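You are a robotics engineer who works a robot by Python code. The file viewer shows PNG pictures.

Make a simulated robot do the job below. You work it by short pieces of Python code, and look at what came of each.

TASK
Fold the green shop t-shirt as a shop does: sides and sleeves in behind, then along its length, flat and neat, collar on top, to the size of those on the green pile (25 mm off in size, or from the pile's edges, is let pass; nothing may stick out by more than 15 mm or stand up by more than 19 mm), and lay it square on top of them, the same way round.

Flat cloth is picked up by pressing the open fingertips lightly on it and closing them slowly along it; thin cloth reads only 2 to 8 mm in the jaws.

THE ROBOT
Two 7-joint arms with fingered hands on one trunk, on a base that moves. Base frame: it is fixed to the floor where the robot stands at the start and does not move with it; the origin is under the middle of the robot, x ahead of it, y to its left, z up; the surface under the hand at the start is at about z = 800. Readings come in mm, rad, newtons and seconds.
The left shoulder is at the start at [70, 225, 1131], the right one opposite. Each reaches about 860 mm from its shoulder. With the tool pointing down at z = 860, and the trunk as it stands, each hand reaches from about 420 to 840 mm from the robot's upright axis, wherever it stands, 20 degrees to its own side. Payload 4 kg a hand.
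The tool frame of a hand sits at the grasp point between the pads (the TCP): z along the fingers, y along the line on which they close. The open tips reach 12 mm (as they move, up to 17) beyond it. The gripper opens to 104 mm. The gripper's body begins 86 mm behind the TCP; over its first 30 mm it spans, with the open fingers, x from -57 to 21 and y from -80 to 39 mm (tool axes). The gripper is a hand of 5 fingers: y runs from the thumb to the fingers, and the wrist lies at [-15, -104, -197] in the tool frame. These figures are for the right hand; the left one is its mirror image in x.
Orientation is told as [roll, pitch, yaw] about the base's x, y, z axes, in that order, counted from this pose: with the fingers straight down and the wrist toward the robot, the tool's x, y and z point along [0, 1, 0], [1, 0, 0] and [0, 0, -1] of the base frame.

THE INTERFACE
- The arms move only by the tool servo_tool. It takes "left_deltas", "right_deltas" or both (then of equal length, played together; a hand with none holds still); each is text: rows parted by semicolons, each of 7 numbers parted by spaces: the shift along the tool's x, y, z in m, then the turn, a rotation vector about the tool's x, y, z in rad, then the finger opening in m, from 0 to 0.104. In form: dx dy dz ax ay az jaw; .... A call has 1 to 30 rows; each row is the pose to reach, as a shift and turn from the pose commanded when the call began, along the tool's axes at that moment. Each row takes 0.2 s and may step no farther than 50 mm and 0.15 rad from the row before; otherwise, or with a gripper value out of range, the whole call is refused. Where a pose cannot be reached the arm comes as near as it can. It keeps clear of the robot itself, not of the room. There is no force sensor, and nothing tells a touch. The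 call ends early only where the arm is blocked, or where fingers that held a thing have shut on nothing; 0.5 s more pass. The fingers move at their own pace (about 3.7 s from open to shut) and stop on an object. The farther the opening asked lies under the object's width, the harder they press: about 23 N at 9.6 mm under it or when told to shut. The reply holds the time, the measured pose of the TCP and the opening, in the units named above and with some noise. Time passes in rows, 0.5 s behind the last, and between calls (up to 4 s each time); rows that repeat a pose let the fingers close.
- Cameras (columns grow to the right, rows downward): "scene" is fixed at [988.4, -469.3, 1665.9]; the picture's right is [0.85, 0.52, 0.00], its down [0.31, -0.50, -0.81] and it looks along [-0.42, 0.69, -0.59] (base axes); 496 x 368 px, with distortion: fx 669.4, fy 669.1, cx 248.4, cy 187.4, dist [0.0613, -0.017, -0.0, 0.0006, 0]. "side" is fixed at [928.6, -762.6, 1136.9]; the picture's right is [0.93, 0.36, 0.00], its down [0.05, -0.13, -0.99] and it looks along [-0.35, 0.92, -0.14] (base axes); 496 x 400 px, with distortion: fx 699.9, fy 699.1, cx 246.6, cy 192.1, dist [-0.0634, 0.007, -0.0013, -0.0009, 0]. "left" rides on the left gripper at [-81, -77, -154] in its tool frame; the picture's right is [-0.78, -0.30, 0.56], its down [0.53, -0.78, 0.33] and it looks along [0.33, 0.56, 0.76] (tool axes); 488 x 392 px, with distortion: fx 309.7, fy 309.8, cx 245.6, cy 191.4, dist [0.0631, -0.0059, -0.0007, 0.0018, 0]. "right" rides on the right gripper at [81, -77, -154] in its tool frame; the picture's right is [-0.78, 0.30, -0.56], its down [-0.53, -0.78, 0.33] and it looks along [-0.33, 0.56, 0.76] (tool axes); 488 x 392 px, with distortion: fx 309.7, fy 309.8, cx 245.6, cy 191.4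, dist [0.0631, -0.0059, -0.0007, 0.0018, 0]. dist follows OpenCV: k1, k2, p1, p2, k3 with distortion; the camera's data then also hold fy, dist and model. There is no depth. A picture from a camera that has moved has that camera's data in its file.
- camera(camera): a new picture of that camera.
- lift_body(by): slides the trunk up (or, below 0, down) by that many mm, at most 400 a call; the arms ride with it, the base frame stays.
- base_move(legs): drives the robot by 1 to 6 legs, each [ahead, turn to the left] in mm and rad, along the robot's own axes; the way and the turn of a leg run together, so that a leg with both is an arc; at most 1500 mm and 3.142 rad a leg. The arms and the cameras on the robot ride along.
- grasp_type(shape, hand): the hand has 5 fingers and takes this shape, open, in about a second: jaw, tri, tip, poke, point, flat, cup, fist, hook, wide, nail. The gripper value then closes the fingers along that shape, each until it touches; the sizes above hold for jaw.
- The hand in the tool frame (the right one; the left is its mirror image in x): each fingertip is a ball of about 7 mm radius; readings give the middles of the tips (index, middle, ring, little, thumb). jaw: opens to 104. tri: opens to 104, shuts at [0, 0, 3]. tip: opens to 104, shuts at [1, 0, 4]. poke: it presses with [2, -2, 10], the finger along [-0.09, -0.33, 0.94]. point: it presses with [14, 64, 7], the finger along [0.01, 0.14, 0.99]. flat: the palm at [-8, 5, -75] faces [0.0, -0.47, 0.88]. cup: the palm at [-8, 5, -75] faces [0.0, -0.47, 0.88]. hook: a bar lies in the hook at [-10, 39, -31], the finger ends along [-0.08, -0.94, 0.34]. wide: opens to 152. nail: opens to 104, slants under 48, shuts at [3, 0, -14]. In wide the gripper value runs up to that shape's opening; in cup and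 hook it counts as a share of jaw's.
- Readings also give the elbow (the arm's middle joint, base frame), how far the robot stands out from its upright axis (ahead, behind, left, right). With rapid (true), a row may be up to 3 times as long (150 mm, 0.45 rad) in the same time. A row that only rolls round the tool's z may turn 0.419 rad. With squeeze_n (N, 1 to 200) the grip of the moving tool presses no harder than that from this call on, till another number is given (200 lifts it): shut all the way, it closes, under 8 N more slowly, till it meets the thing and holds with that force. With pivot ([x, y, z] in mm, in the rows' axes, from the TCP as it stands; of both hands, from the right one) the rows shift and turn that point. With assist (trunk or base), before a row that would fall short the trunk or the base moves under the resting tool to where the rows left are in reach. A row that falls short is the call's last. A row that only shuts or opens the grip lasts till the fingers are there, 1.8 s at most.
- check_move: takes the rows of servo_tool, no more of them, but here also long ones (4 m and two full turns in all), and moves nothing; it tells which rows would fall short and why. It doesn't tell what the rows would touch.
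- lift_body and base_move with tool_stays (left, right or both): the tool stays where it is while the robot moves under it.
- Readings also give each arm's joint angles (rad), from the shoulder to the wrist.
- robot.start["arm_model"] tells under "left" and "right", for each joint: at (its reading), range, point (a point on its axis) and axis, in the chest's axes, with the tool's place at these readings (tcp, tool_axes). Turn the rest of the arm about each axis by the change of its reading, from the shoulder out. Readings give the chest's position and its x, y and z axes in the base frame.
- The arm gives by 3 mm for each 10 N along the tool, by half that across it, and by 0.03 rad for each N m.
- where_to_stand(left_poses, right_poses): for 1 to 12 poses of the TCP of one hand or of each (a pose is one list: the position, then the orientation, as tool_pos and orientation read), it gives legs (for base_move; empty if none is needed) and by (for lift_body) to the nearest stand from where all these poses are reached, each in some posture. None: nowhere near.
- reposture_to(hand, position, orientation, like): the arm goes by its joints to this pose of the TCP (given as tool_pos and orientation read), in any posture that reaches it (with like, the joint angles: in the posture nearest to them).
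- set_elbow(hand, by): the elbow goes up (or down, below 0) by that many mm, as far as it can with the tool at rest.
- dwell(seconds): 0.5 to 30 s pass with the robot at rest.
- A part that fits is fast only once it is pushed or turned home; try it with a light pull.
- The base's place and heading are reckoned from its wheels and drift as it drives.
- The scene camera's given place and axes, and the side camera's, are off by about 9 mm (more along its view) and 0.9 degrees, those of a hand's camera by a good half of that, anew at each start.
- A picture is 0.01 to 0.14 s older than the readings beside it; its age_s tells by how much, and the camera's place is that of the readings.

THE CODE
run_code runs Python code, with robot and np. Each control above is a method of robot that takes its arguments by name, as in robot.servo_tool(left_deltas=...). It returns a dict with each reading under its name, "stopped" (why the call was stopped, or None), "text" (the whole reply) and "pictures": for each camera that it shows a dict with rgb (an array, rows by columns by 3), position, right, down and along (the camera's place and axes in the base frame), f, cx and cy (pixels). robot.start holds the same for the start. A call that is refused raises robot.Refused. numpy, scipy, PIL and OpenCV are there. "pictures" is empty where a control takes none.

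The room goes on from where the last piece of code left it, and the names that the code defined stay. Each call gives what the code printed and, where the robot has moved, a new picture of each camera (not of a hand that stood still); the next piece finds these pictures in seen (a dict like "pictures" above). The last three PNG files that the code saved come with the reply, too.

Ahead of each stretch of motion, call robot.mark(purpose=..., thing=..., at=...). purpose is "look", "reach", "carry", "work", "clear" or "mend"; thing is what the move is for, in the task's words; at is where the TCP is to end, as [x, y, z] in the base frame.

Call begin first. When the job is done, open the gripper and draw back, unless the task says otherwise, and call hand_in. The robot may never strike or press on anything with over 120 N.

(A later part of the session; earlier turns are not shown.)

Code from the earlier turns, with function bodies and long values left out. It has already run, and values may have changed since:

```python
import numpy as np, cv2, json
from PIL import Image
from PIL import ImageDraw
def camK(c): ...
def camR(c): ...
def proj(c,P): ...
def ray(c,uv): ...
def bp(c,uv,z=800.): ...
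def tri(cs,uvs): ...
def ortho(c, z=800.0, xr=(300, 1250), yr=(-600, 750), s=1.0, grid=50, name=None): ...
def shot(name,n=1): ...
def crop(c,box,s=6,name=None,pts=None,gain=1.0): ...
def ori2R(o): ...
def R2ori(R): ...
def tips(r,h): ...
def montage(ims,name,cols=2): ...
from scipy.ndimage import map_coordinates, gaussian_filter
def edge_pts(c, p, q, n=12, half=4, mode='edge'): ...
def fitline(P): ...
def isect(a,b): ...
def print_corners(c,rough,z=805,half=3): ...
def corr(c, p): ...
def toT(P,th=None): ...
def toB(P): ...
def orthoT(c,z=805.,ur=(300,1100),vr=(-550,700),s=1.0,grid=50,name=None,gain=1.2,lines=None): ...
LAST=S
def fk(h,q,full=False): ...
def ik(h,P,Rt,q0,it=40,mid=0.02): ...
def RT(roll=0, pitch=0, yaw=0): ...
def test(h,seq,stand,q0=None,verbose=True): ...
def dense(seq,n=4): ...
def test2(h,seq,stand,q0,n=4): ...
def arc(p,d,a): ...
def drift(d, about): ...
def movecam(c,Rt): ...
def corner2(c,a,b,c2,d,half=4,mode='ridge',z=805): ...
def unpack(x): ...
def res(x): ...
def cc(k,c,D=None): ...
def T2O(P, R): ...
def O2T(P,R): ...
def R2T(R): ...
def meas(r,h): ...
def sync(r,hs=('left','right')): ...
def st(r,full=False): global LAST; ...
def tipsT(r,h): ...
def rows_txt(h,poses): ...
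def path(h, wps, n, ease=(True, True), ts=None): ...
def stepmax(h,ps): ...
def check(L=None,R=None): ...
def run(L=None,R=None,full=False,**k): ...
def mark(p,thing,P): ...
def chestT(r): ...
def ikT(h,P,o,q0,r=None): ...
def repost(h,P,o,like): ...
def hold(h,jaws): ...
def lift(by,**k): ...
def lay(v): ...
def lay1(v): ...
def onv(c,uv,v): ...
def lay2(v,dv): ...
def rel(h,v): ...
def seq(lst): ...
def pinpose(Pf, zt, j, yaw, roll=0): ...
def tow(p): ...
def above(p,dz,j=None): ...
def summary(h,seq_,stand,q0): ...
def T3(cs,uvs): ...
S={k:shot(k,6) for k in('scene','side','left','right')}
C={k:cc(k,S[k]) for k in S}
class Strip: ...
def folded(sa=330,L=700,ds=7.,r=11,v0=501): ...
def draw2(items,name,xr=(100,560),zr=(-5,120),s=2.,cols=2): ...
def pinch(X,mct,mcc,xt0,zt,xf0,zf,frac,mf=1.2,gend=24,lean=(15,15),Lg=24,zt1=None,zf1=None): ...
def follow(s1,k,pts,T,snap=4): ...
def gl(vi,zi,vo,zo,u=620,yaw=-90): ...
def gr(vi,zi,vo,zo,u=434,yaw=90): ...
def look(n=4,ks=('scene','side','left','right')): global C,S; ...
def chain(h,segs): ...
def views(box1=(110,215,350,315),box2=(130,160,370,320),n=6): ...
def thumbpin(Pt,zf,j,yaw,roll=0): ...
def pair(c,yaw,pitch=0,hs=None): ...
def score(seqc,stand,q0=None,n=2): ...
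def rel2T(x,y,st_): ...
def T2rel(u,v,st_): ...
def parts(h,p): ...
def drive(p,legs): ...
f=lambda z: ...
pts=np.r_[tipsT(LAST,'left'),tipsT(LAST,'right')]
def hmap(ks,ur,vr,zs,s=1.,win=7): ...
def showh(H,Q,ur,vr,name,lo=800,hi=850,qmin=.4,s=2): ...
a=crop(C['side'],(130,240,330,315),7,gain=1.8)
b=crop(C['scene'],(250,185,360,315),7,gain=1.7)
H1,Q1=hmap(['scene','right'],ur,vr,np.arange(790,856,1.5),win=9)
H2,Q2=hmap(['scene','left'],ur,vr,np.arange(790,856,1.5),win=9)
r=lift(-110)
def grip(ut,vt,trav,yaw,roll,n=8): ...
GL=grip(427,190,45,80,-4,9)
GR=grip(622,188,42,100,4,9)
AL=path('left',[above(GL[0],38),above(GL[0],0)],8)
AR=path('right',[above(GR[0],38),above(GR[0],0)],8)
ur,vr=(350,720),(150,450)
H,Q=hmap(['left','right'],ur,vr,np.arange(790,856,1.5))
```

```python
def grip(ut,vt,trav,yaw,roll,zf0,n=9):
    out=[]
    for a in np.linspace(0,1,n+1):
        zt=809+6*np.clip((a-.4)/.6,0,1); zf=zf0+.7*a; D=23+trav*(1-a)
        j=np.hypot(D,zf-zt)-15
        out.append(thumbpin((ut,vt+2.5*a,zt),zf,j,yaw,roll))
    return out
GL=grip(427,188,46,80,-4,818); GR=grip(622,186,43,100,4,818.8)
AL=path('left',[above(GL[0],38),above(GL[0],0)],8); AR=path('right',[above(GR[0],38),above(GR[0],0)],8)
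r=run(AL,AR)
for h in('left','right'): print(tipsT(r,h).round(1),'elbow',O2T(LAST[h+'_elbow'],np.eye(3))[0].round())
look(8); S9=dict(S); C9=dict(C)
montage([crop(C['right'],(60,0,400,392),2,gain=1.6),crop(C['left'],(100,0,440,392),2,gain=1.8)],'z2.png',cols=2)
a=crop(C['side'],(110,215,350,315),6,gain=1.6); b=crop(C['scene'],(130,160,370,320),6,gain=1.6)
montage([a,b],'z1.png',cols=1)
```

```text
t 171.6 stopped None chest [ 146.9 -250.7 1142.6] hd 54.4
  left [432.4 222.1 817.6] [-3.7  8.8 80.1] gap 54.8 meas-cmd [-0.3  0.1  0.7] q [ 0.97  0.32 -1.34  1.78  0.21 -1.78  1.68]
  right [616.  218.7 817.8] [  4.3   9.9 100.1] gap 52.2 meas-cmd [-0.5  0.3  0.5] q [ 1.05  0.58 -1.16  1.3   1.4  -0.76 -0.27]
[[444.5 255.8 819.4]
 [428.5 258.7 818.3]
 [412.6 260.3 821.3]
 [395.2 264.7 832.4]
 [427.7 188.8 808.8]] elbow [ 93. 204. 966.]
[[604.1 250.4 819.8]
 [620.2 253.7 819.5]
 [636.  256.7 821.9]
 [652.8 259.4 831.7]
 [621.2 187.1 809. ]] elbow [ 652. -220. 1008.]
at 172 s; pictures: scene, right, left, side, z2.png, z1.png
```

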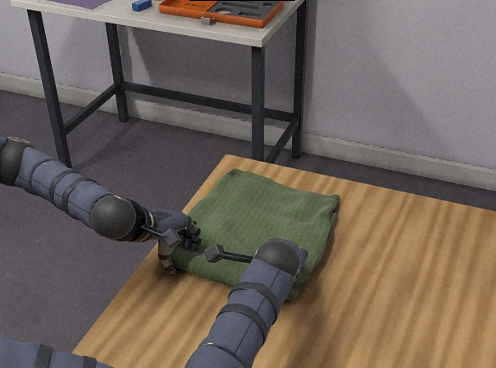

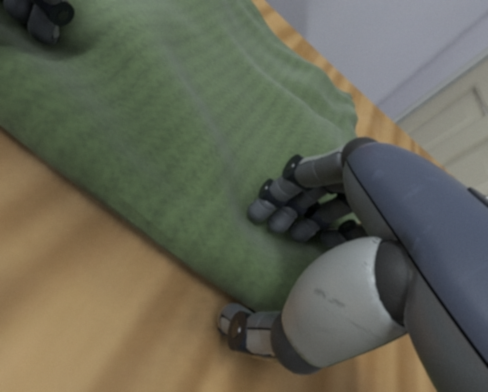

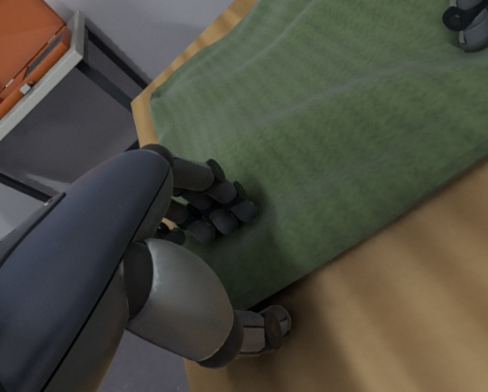

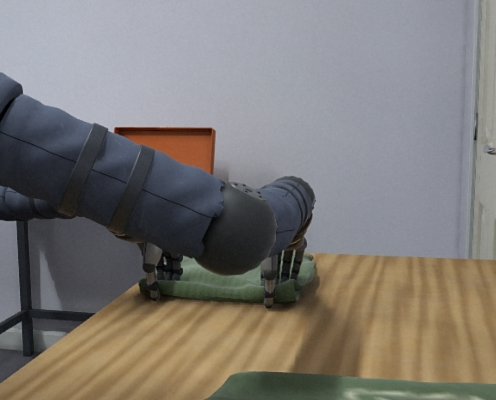

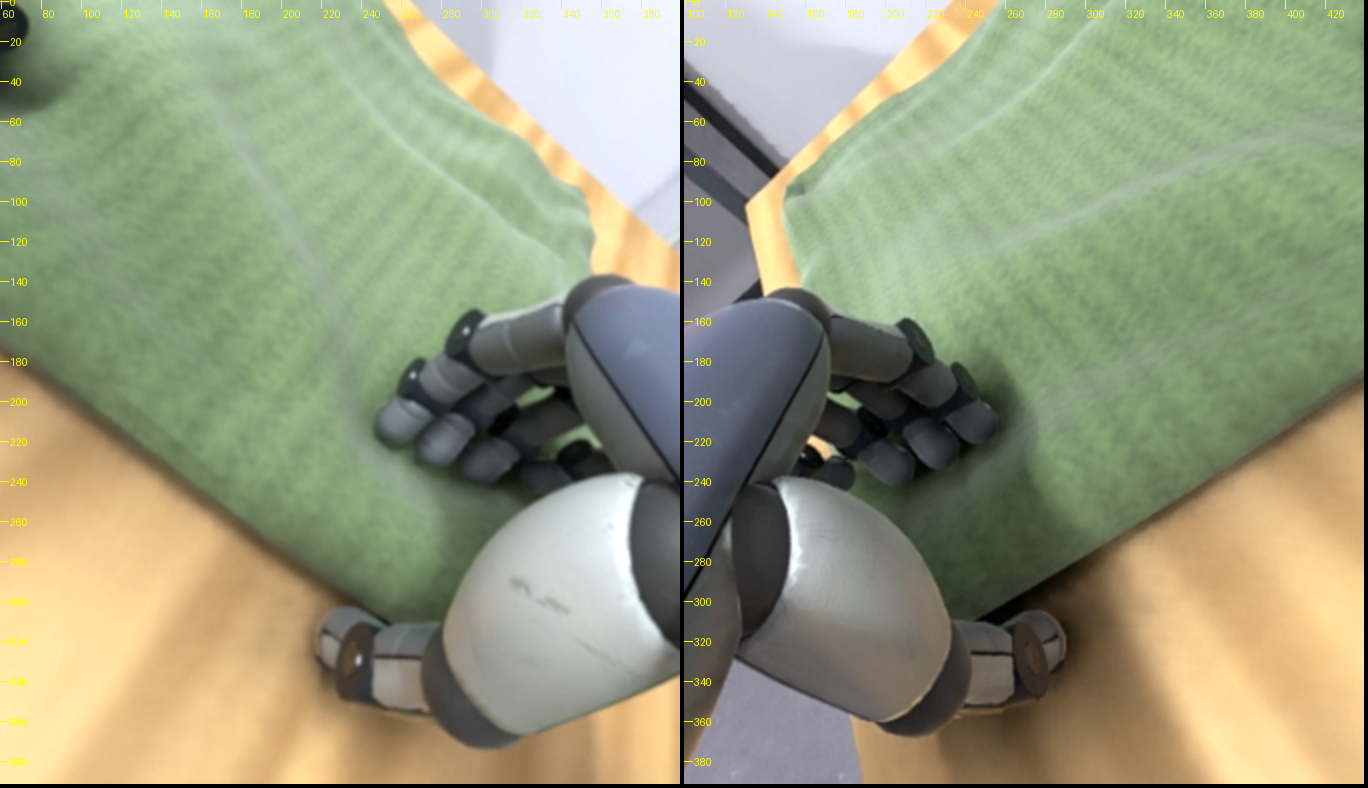

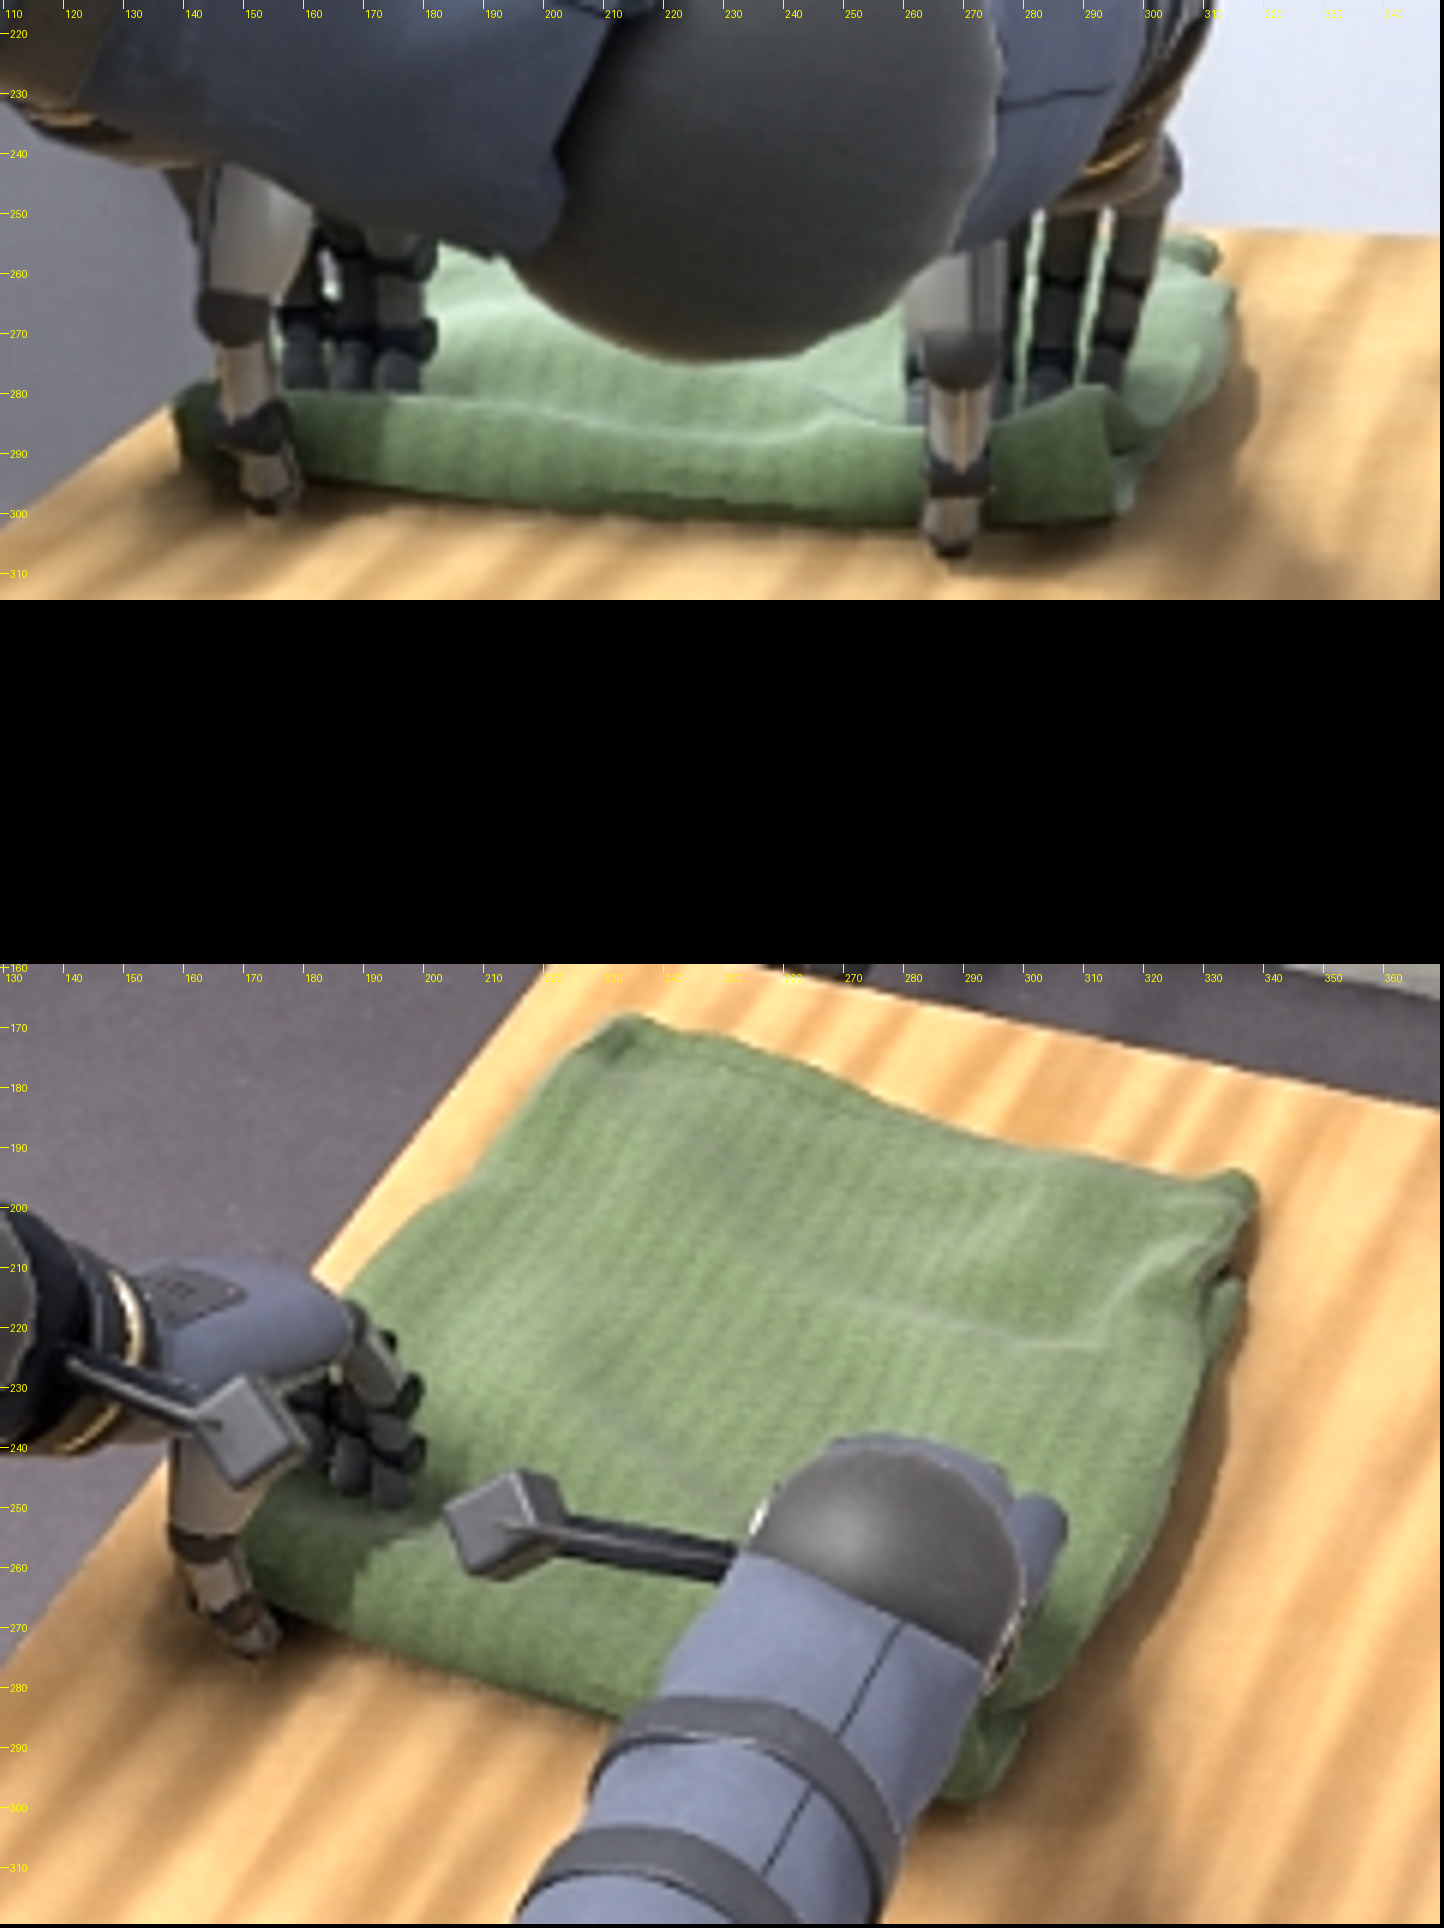

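```python
def grip2(ut,vt,trav,yaw,roll,zf0,n=9):
    out=[]
    for a in np.linspace(0,1,n+1):
        zt=809+6*np.clip((a-.4)/.6,0,1); zf=zf0+.7*a; D=23+trav*(1-a)
        j=np.hypot(D,zf-zt)-15
        out.append(thumbpin((ut,vt+6.5*min(1,a*4.5)+1.5*a,zt),zf,j,yaw,roll))
    return out
GL=grip2(427,188,46,80,-4,818); GR=grip2(622,186,43,100,4,818.8)
L=GL[1:-1]+[(GL[-1][0],GL[-1][1],0.)]*3; R=GR[1:-1]+[(GR[-1][0],GR[-1][1],0.)]*3
print([round(p[2]) for p in L],[round(p[2]) for p in R])
mark('reach','green t-shirt fold',GR[-1][0])
r=run(L,R,full=True)
look(8)
montage([crop(C['right'],(60,0,400,392),2,gain=1.6),crop(C['left'],(100,0,440,392),2,gain=1.8)],'z2.png',cols=2)
a=crop(C['side'],(110,215,350,315),6,gain=1.6); b=crop(C['scene'],(130,160,370,320),6,gain=1.6)
montage([a,b],'z1.png',cols=1)
montage([orthoT(c['scene'],808,(330,730),(120,600),2.0,gain=1.4) for c in(C9,C)],'ortho.png',cols=2)
```

```text
[50, 44, 39, 34, 29, 24, 19, 14, 0, 0, 0] [47, 42, 38, 33, 28, 23, 18, 13, 0, 0, 0]
t 174.3 stopped None chest [ 146.9 -250.5 1142.5] hd 54.4
  left [428.5 206.8 820.3] [-4.  15.3 80.1] gap 14.1 meas-cmd [-0.1 -0.2  0.5] q [ 0.96  0.3  -1.41  1.84  0.08 -1.85  1.74]
    tips [[-6.5, 14.0, 3.5], [10.2, 14.6, 3.3], [28.1, 10.0, 1.2], [43.2, 11.4, -13.0], [-1.4, -7.5, 0.9]]
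  right [620.2 205.  820.2] [  4.   16.9 100.1] gap 12.2 meas-cmd [-0.2  0.1 -0. ] q [ 0.96  0.66 -1.11  1.4   1.44 -0.64 -0.34]
    tips [[6.0, 13.1, 3.4], [-11.3, 13.3, 4.1], [-28.1, 11.8, 0.8], [-42.8, 11.5, -11.6], [1.9, -6.6, 1.2]]
at 175 s; pictures: scene, right, left, side, z2.png, z1.png, ortho.png
```

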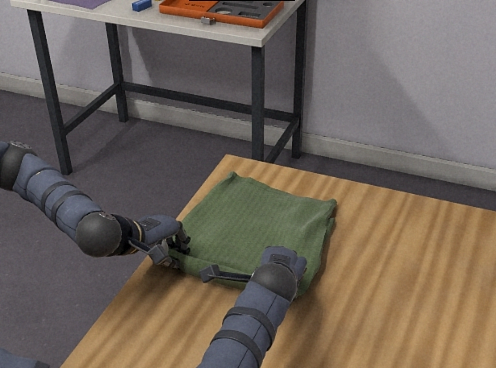

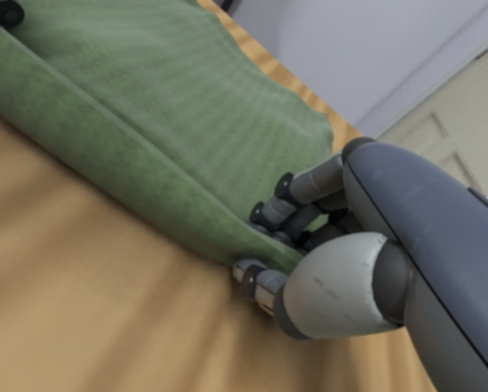

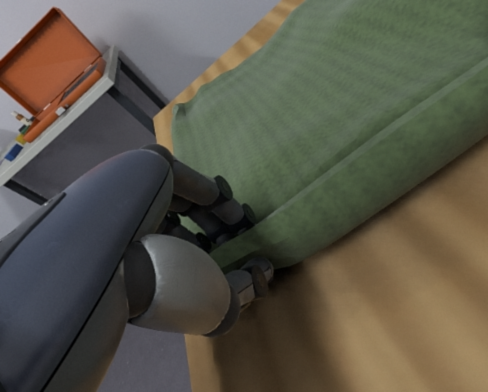

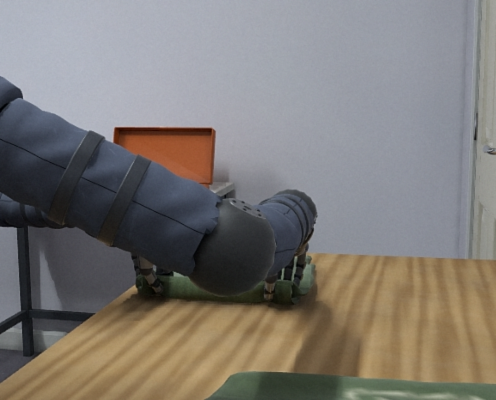

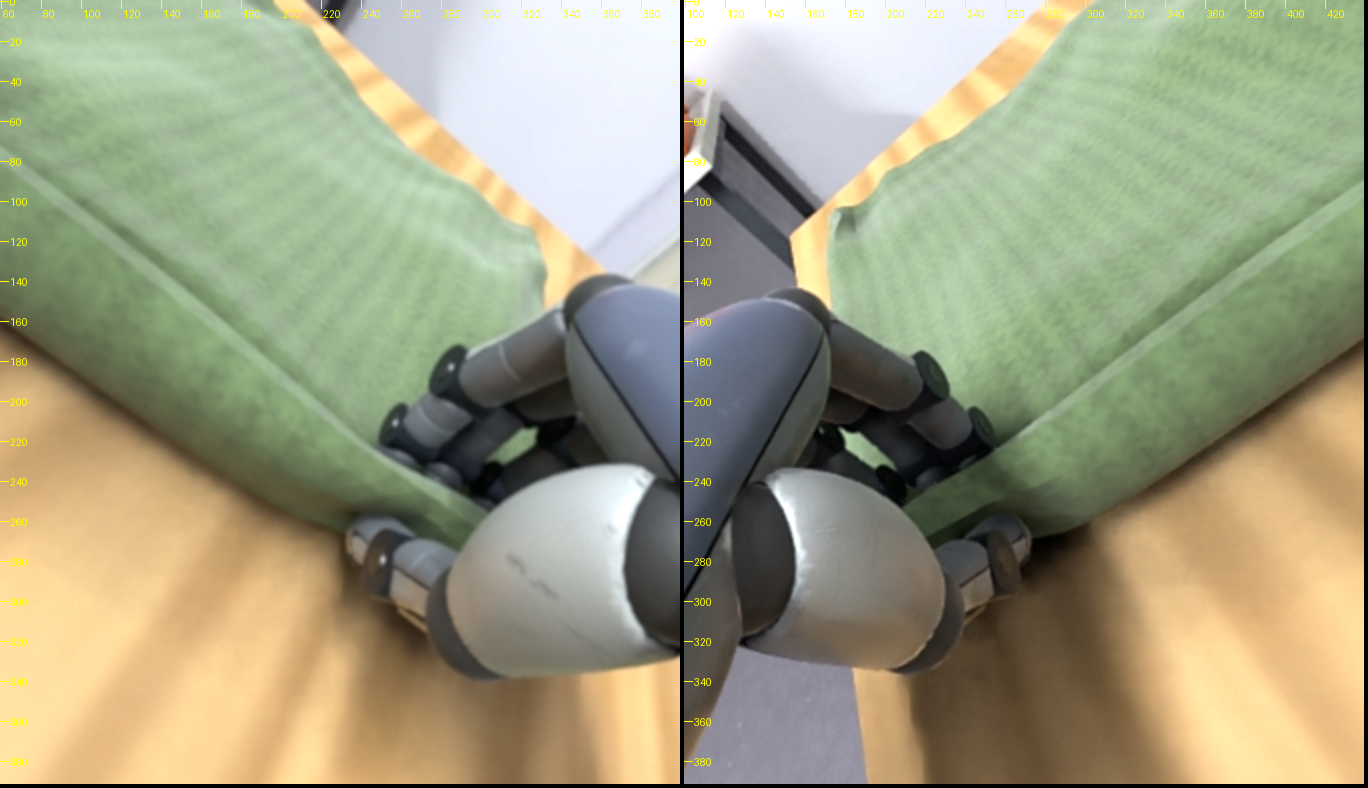

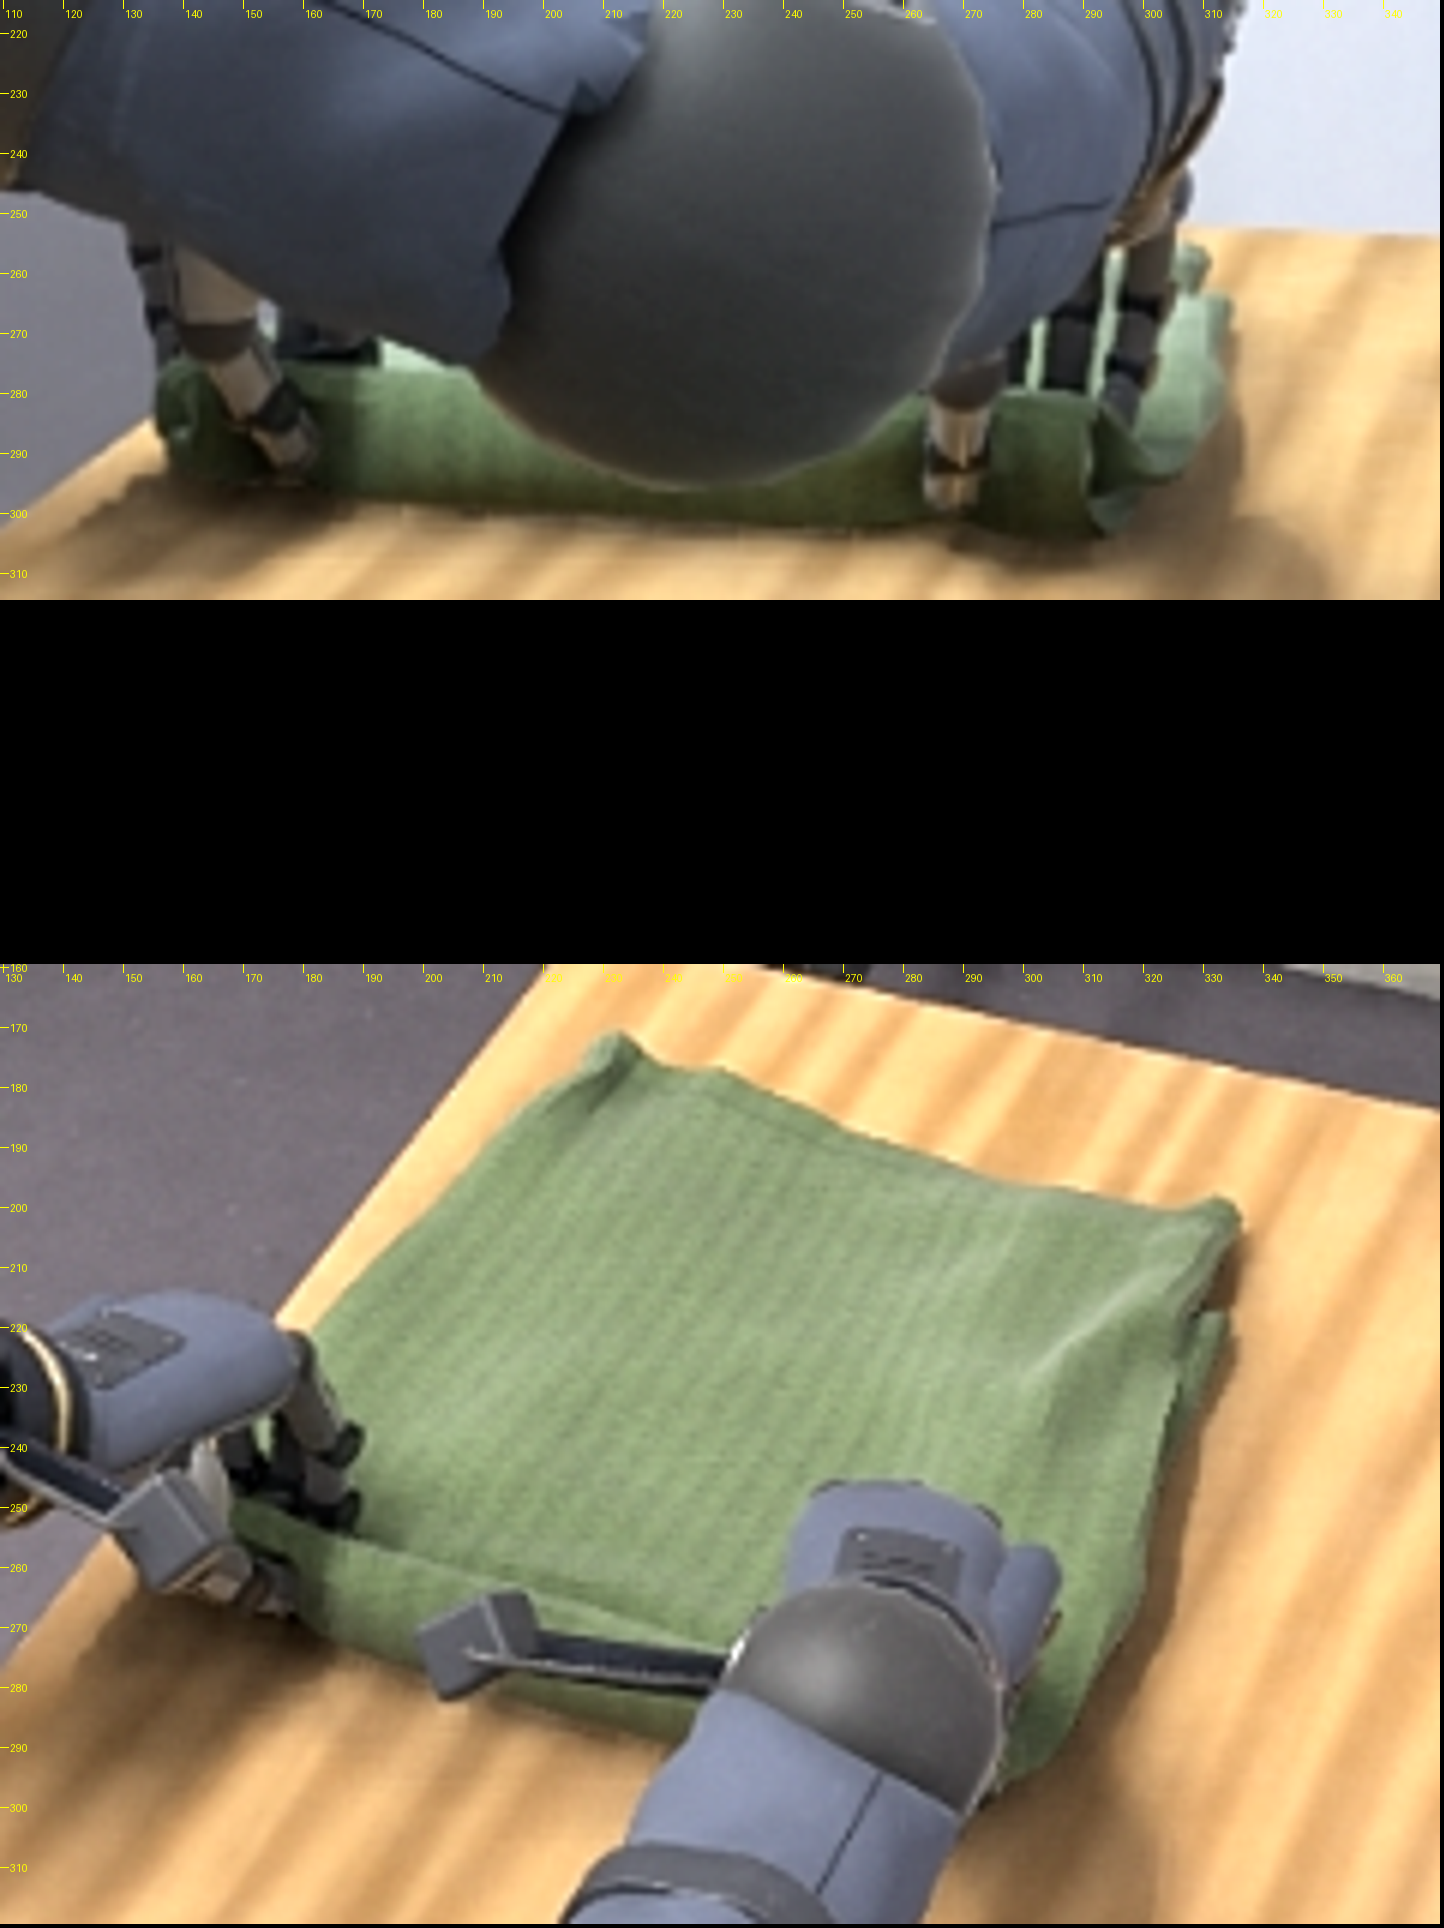

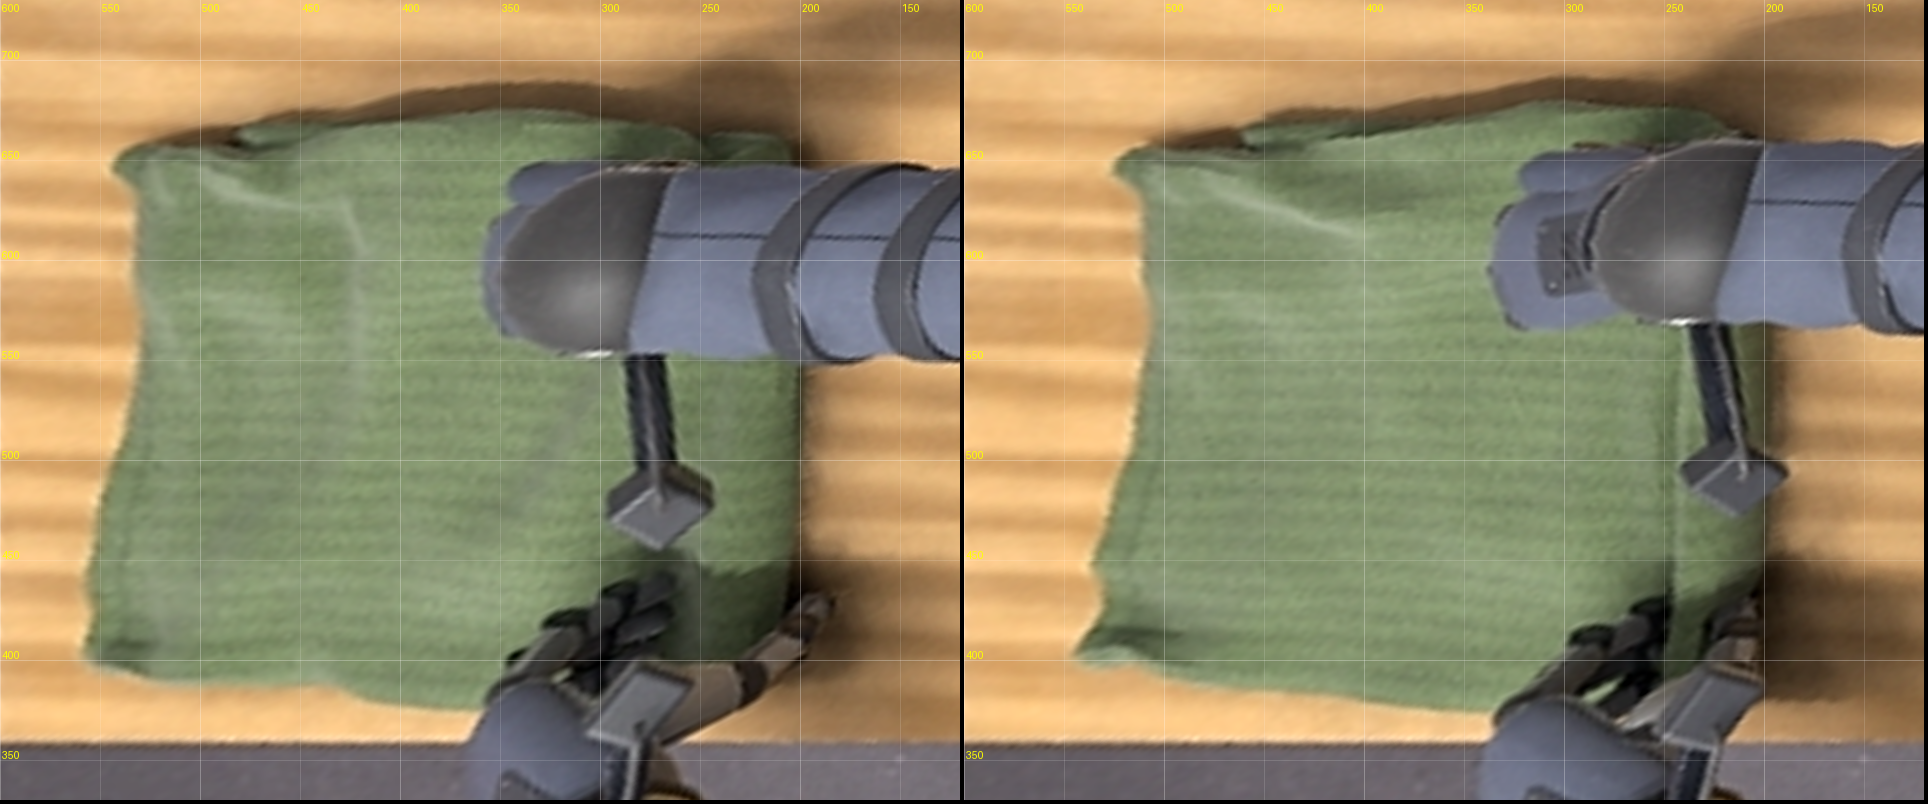

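```python
HS=96
SGn=(147,-250.6,54.4); SLn=(226,-206,-7)
x2,y2=T2rel(622,-303,SLn); u,v=rel2T(x2,y2,SGn); print(x2,y2,u,v)
def pairpath(wps,n,**k):
    return [path(h,[(pair(c,y,p)[h][0],pair(c,y,p)[h][1],j) for c,y,p,j in wps],n,**k) for h in('left','right')]
L,R=pairpath([((524.5,218,872),89.4,14,0),((522,222,1000),88,11,0),((500,180,1135),80,8,0),((u,v,1200),63.2,6,0)],24,ts=[.12,.38,.68,1])
print([round(np.linalg.norm(a[0]-b[0])) for a,b in zip(L,R)])
kw={h+'_deltas':rows_txt(h,p) for h,p in(('left',L),('right',R))}
txt=robot.check_move(**kw)['text']; print(txt[:300],stepmax('left',L),stepmax('right',R))
for h,ps in(('left',L),('right',R)):
    o=test(h,[(p[0],R2T(p[1])) for p in ps],(*SGn,1143),LAST[h+'_joint angles'],False); print([round(float(x[3]),2) for x in o],o[-1][0].round(2),o[-1][4].round())
```

```text
404.86960236026283 -48.01671672076983 421.7263243609944 50.64814804924148
[192, 192, 192, 192, 192, 192, 192, 192, 192, 192, 192, 192, 192, 192, 192, 192, 192, 192, 191, 191, 191, 191, 192, 192]
every row is in reach
left fingertips at the last pose, as now bent (base frame): [[332.0, 161.0, 1198.0], [317.0, 168.0, 1197.0], [300.0, 173.0, 1198.0], [286.0, 180.0, 1210.0], [319.0, 144.0, 1198.0]]
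right fingertips at the last pose, as now bent (base frame): [[499.0, 108.0, 1198.0], [516.0, 106 (np.float64(24.50035925632772), np.float64(0.049395876110184325)) (np.float64(32.41850205214667), np.float64(0.049395876110184075))
[0.16, 0.15, 0.13, 0.1, 0.07, 0.07, 0.14, 0.24, 0.32, 0.37, 0.4, 0.41, 0.42, 0.43, 0.44, 0.44, 0.44, 0.44, 0.44, 0.43, 0.43, 0.41, 0.39, 0.38] [ 2.37  0.57 -1.48  2.14  1.67 -1.58  1.6 ] [ -10.  194. 1350.]
[1.07, 1.05, 1.04, 1.03, 1.02, 1.02, 1.01, 0.96, 0.92, 0.89, 0.85, 0.82, 0.79, 0.76, 0.74, 0.73, 0.71, 0.69, 0.66, 0.59, 0.5, 0.44, 0.39, 0.37] [ 2.13  0.96 -1.3   2.15  1.68 -1.48  0.97] [ 681. -336. 1256.]
at 175 s; pictures: scene, side
```

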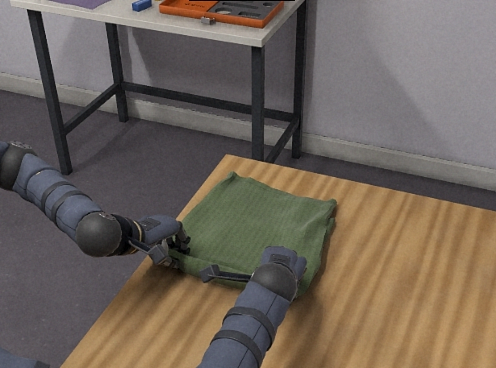

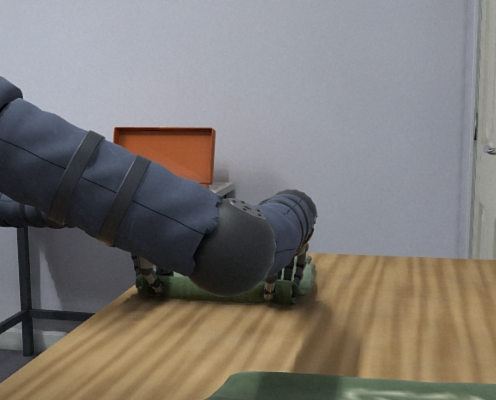

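```python
mark('carry','green t-shirt',L[-1][0])
r=run(L,R,full=True)
for h in('left','right'): print(h,'elbow',O2T(LAST[h+'_elbow'],np.eye(3))[0].round())
look(8)
montage([Image.fromarray(np.clip(S[k]['rgb']*1.5,0,255).astype(np.uint8)).resize((S[k]['rgb'].shape[1]*2,S[k]['rgb'].shape[0]*2),Image.BICUBIC) for k in('scene','side','left','right')],'all.png')
```

```text
t 179.8 stopped None chest [ 147.3 -250.4 1142.5] hd 54.4
  left [ 336.4   94.3 1199.8] [-3.9  6.  53.1] gap 11.5 meas-cmd [ 0.3  0.4 -0.2] q [ 2.22  0.56 -1.31  2.14  1.6  -1.73  1.61]
    tips [[-5.7, 12.6, 4.0], [9.8, 12.1, 3.3], [28.7, 8.6, 0.6], [43.1, 9.7, -11.4], [-2.9, -7.0, 1.0]]
  right [ 507.9    7.2 1199.5] [ 4.2  6.1 73.1] gap 11.5 meas-cmd [ 0.4 -0.2 -0.5] q [ 1.85  0.87 -0.97  2.14  1.58 -1.67  0.99]
    tips [[6.0, 13.1, 3.4], [-11.0, 12.5, 3.2], [-27.4, 9.4, 0.3], [-42.9, 8.7, -12.2], [1.1, -6.9, 0.9]]
left elbow [  14.  217. 1321.]
right elbow [ 692. -298. 1214.]
at 181 s; pictures: scene, right, left, side, all.png
```

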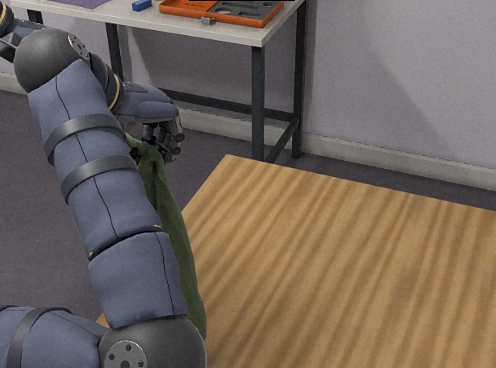

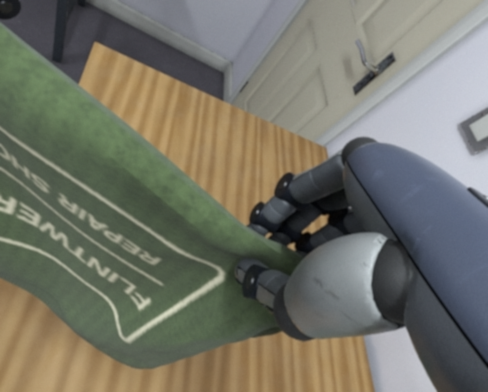

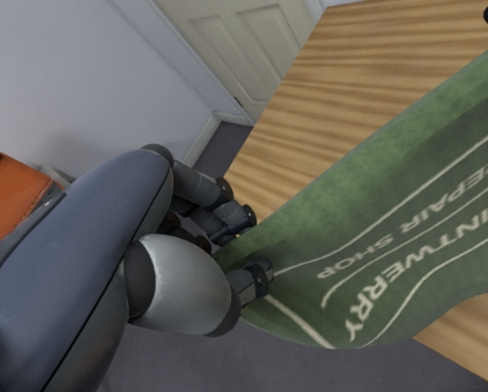

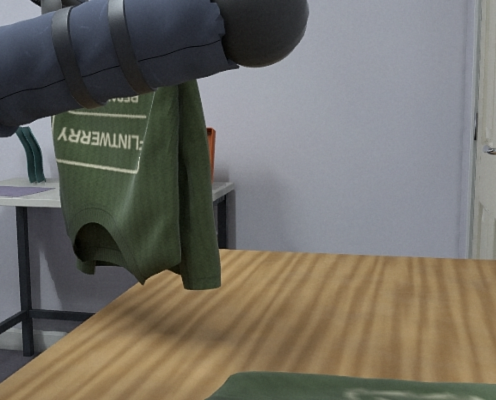

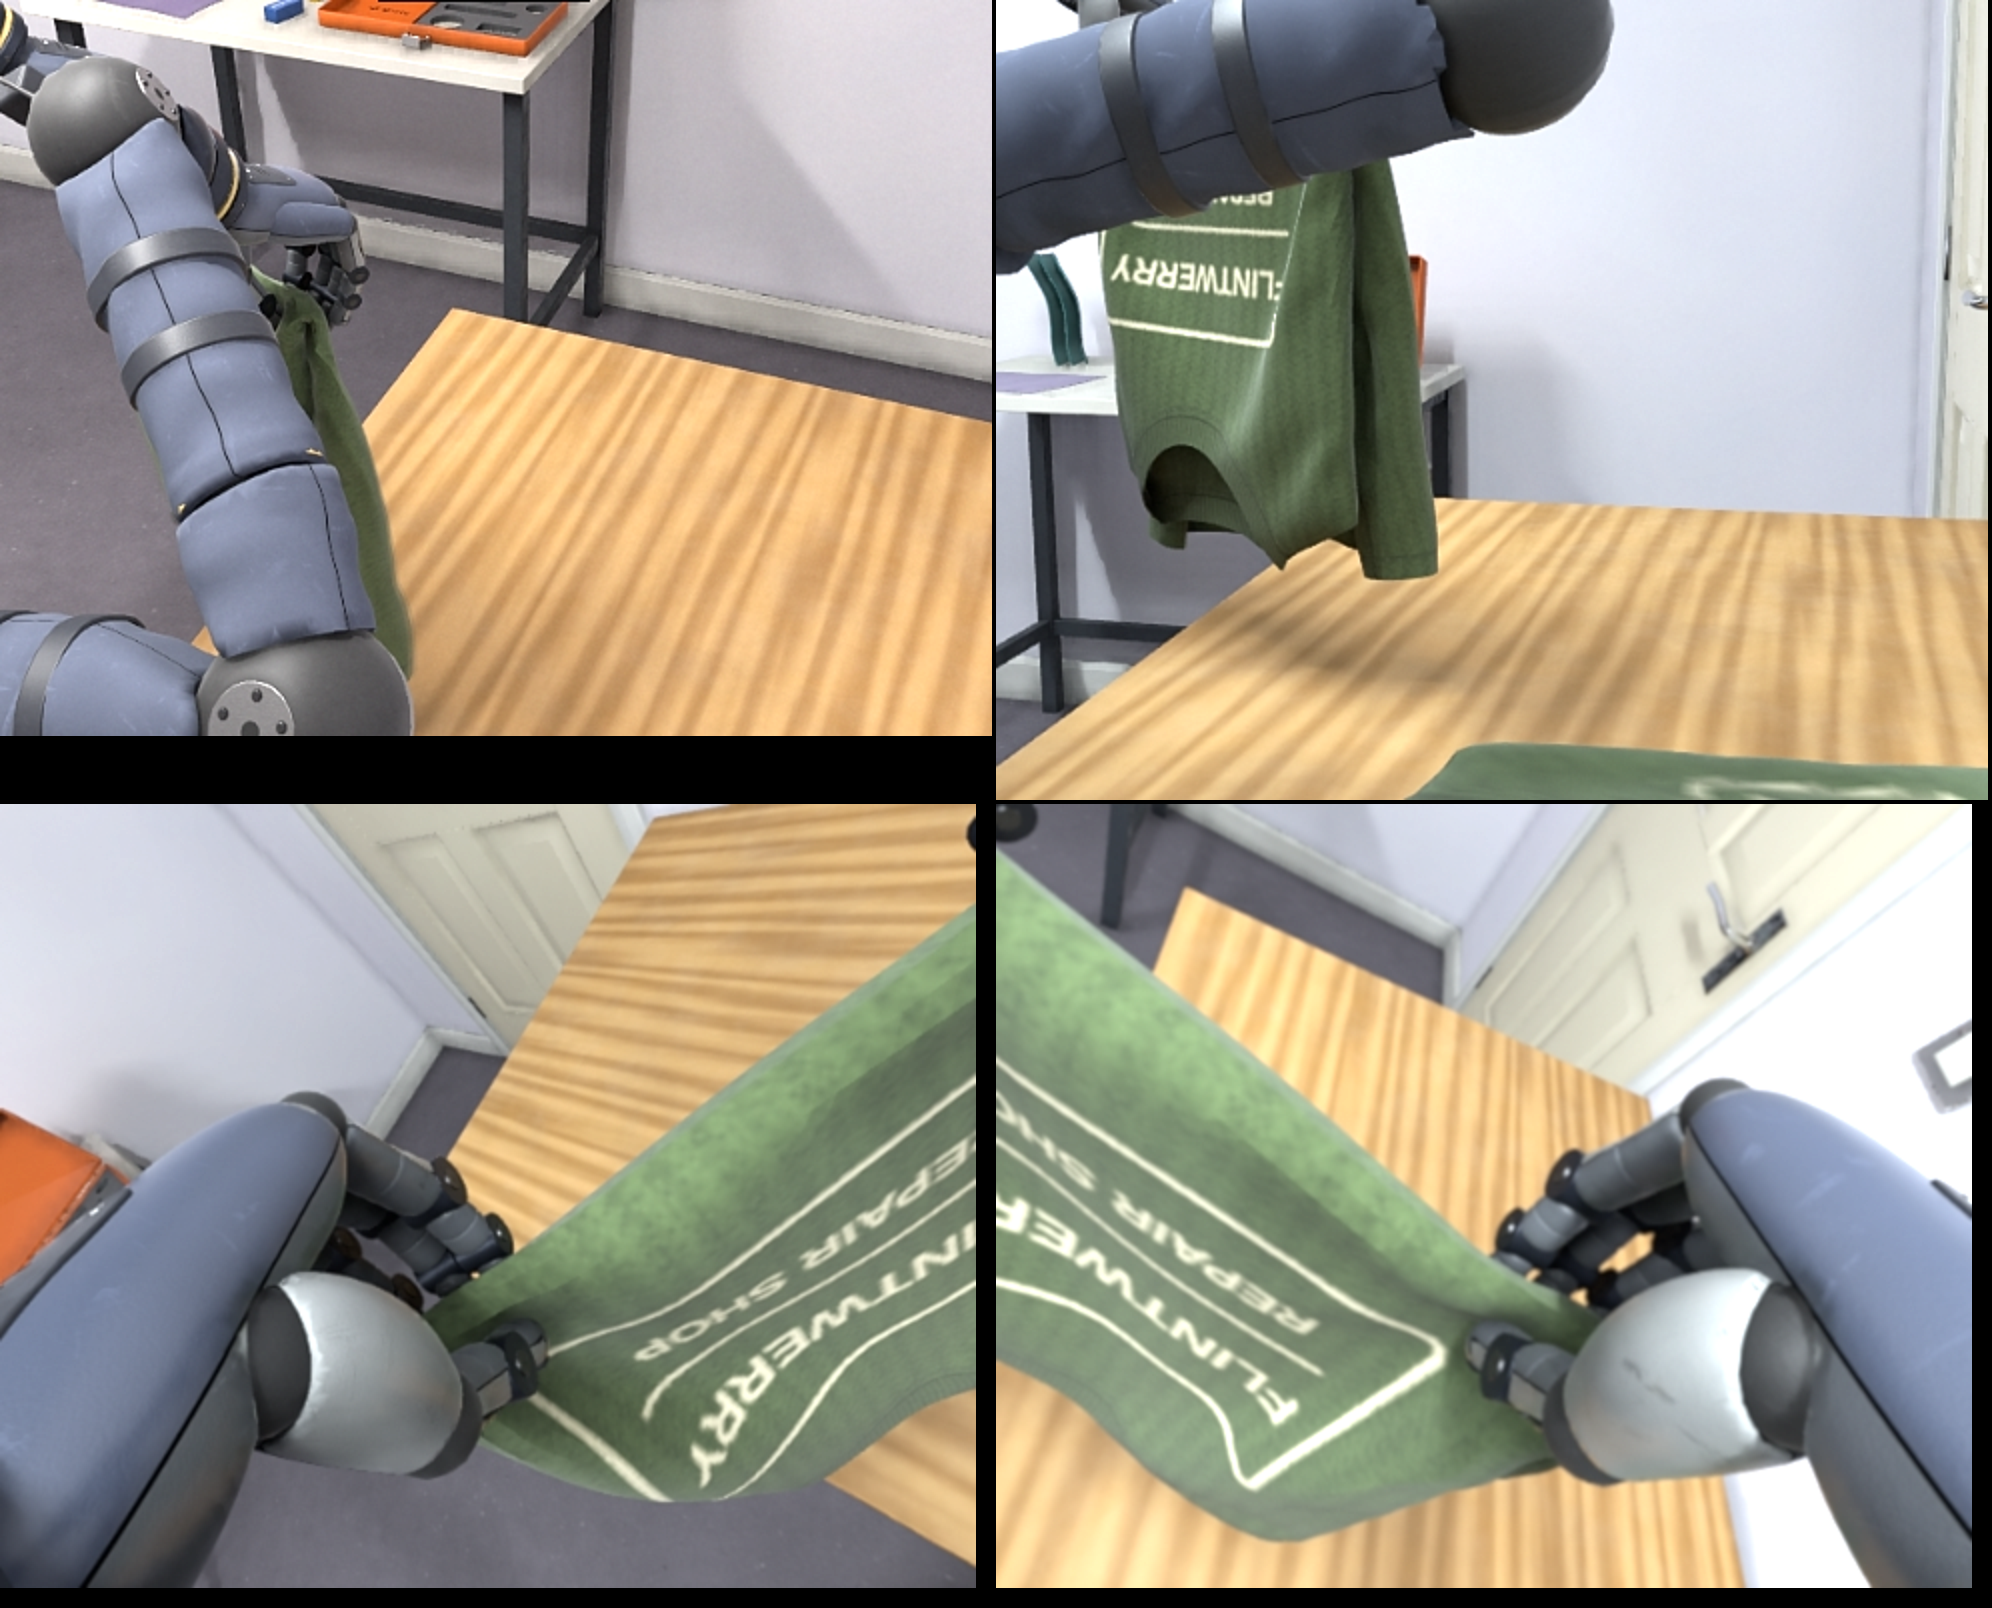

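```python
look(10,('side',))
crop(C['side'],(30,70,250,310),6,name='z1.png',gain=1.9)
cn=np.array([422,51]); nrm=np.array([np.cos(np.radians(63.2)),np.sin(np.radians(63.2))])
def onplane(c,uv,off=0):
    o=toT(np.array(c['position'],float)); d=toT(ray(c,[uv])[0]); t=(off-(o[:2]-cn)@nrm)/(d[:2]@nrm); P=o+t*d
    return round((P[:2]-cn)@np.array([-nrm[1],nrm[0]])),round(P[2])
for nm,p in(('neckR',(143,285)),('shR',(181,263)),('hemR',(200,290)),('hemR2',(220,287)),('hemL',(88,274)),('neckL',(78,258)),('front neck',(95,222)),('print',(138,173))):
    print(nm,[onplane(C['side'],p,o) for o in(-40,0,40)])
```

```text
neckR [(-89, 888), (-47, 872), (-4, 857)]
shR [(-160, 929), (-122, 916), (-84, 903)]
hemR [(-193, 899), (-157, 884), (-121, 869)]
hemR2 [(-226, 908), (-192, 894), (-158, 879)]
hemL [(26, 885), (76, 869), (126, 853)]
neckL [(48, 906), (99, 891), (150, 877)]
front neck [(7, 964), (55, 953), (104, 942)]
print [(-84, 1040), (-41, 1034), (1, 1028)]
at 181 s; pictures: z1.png
```

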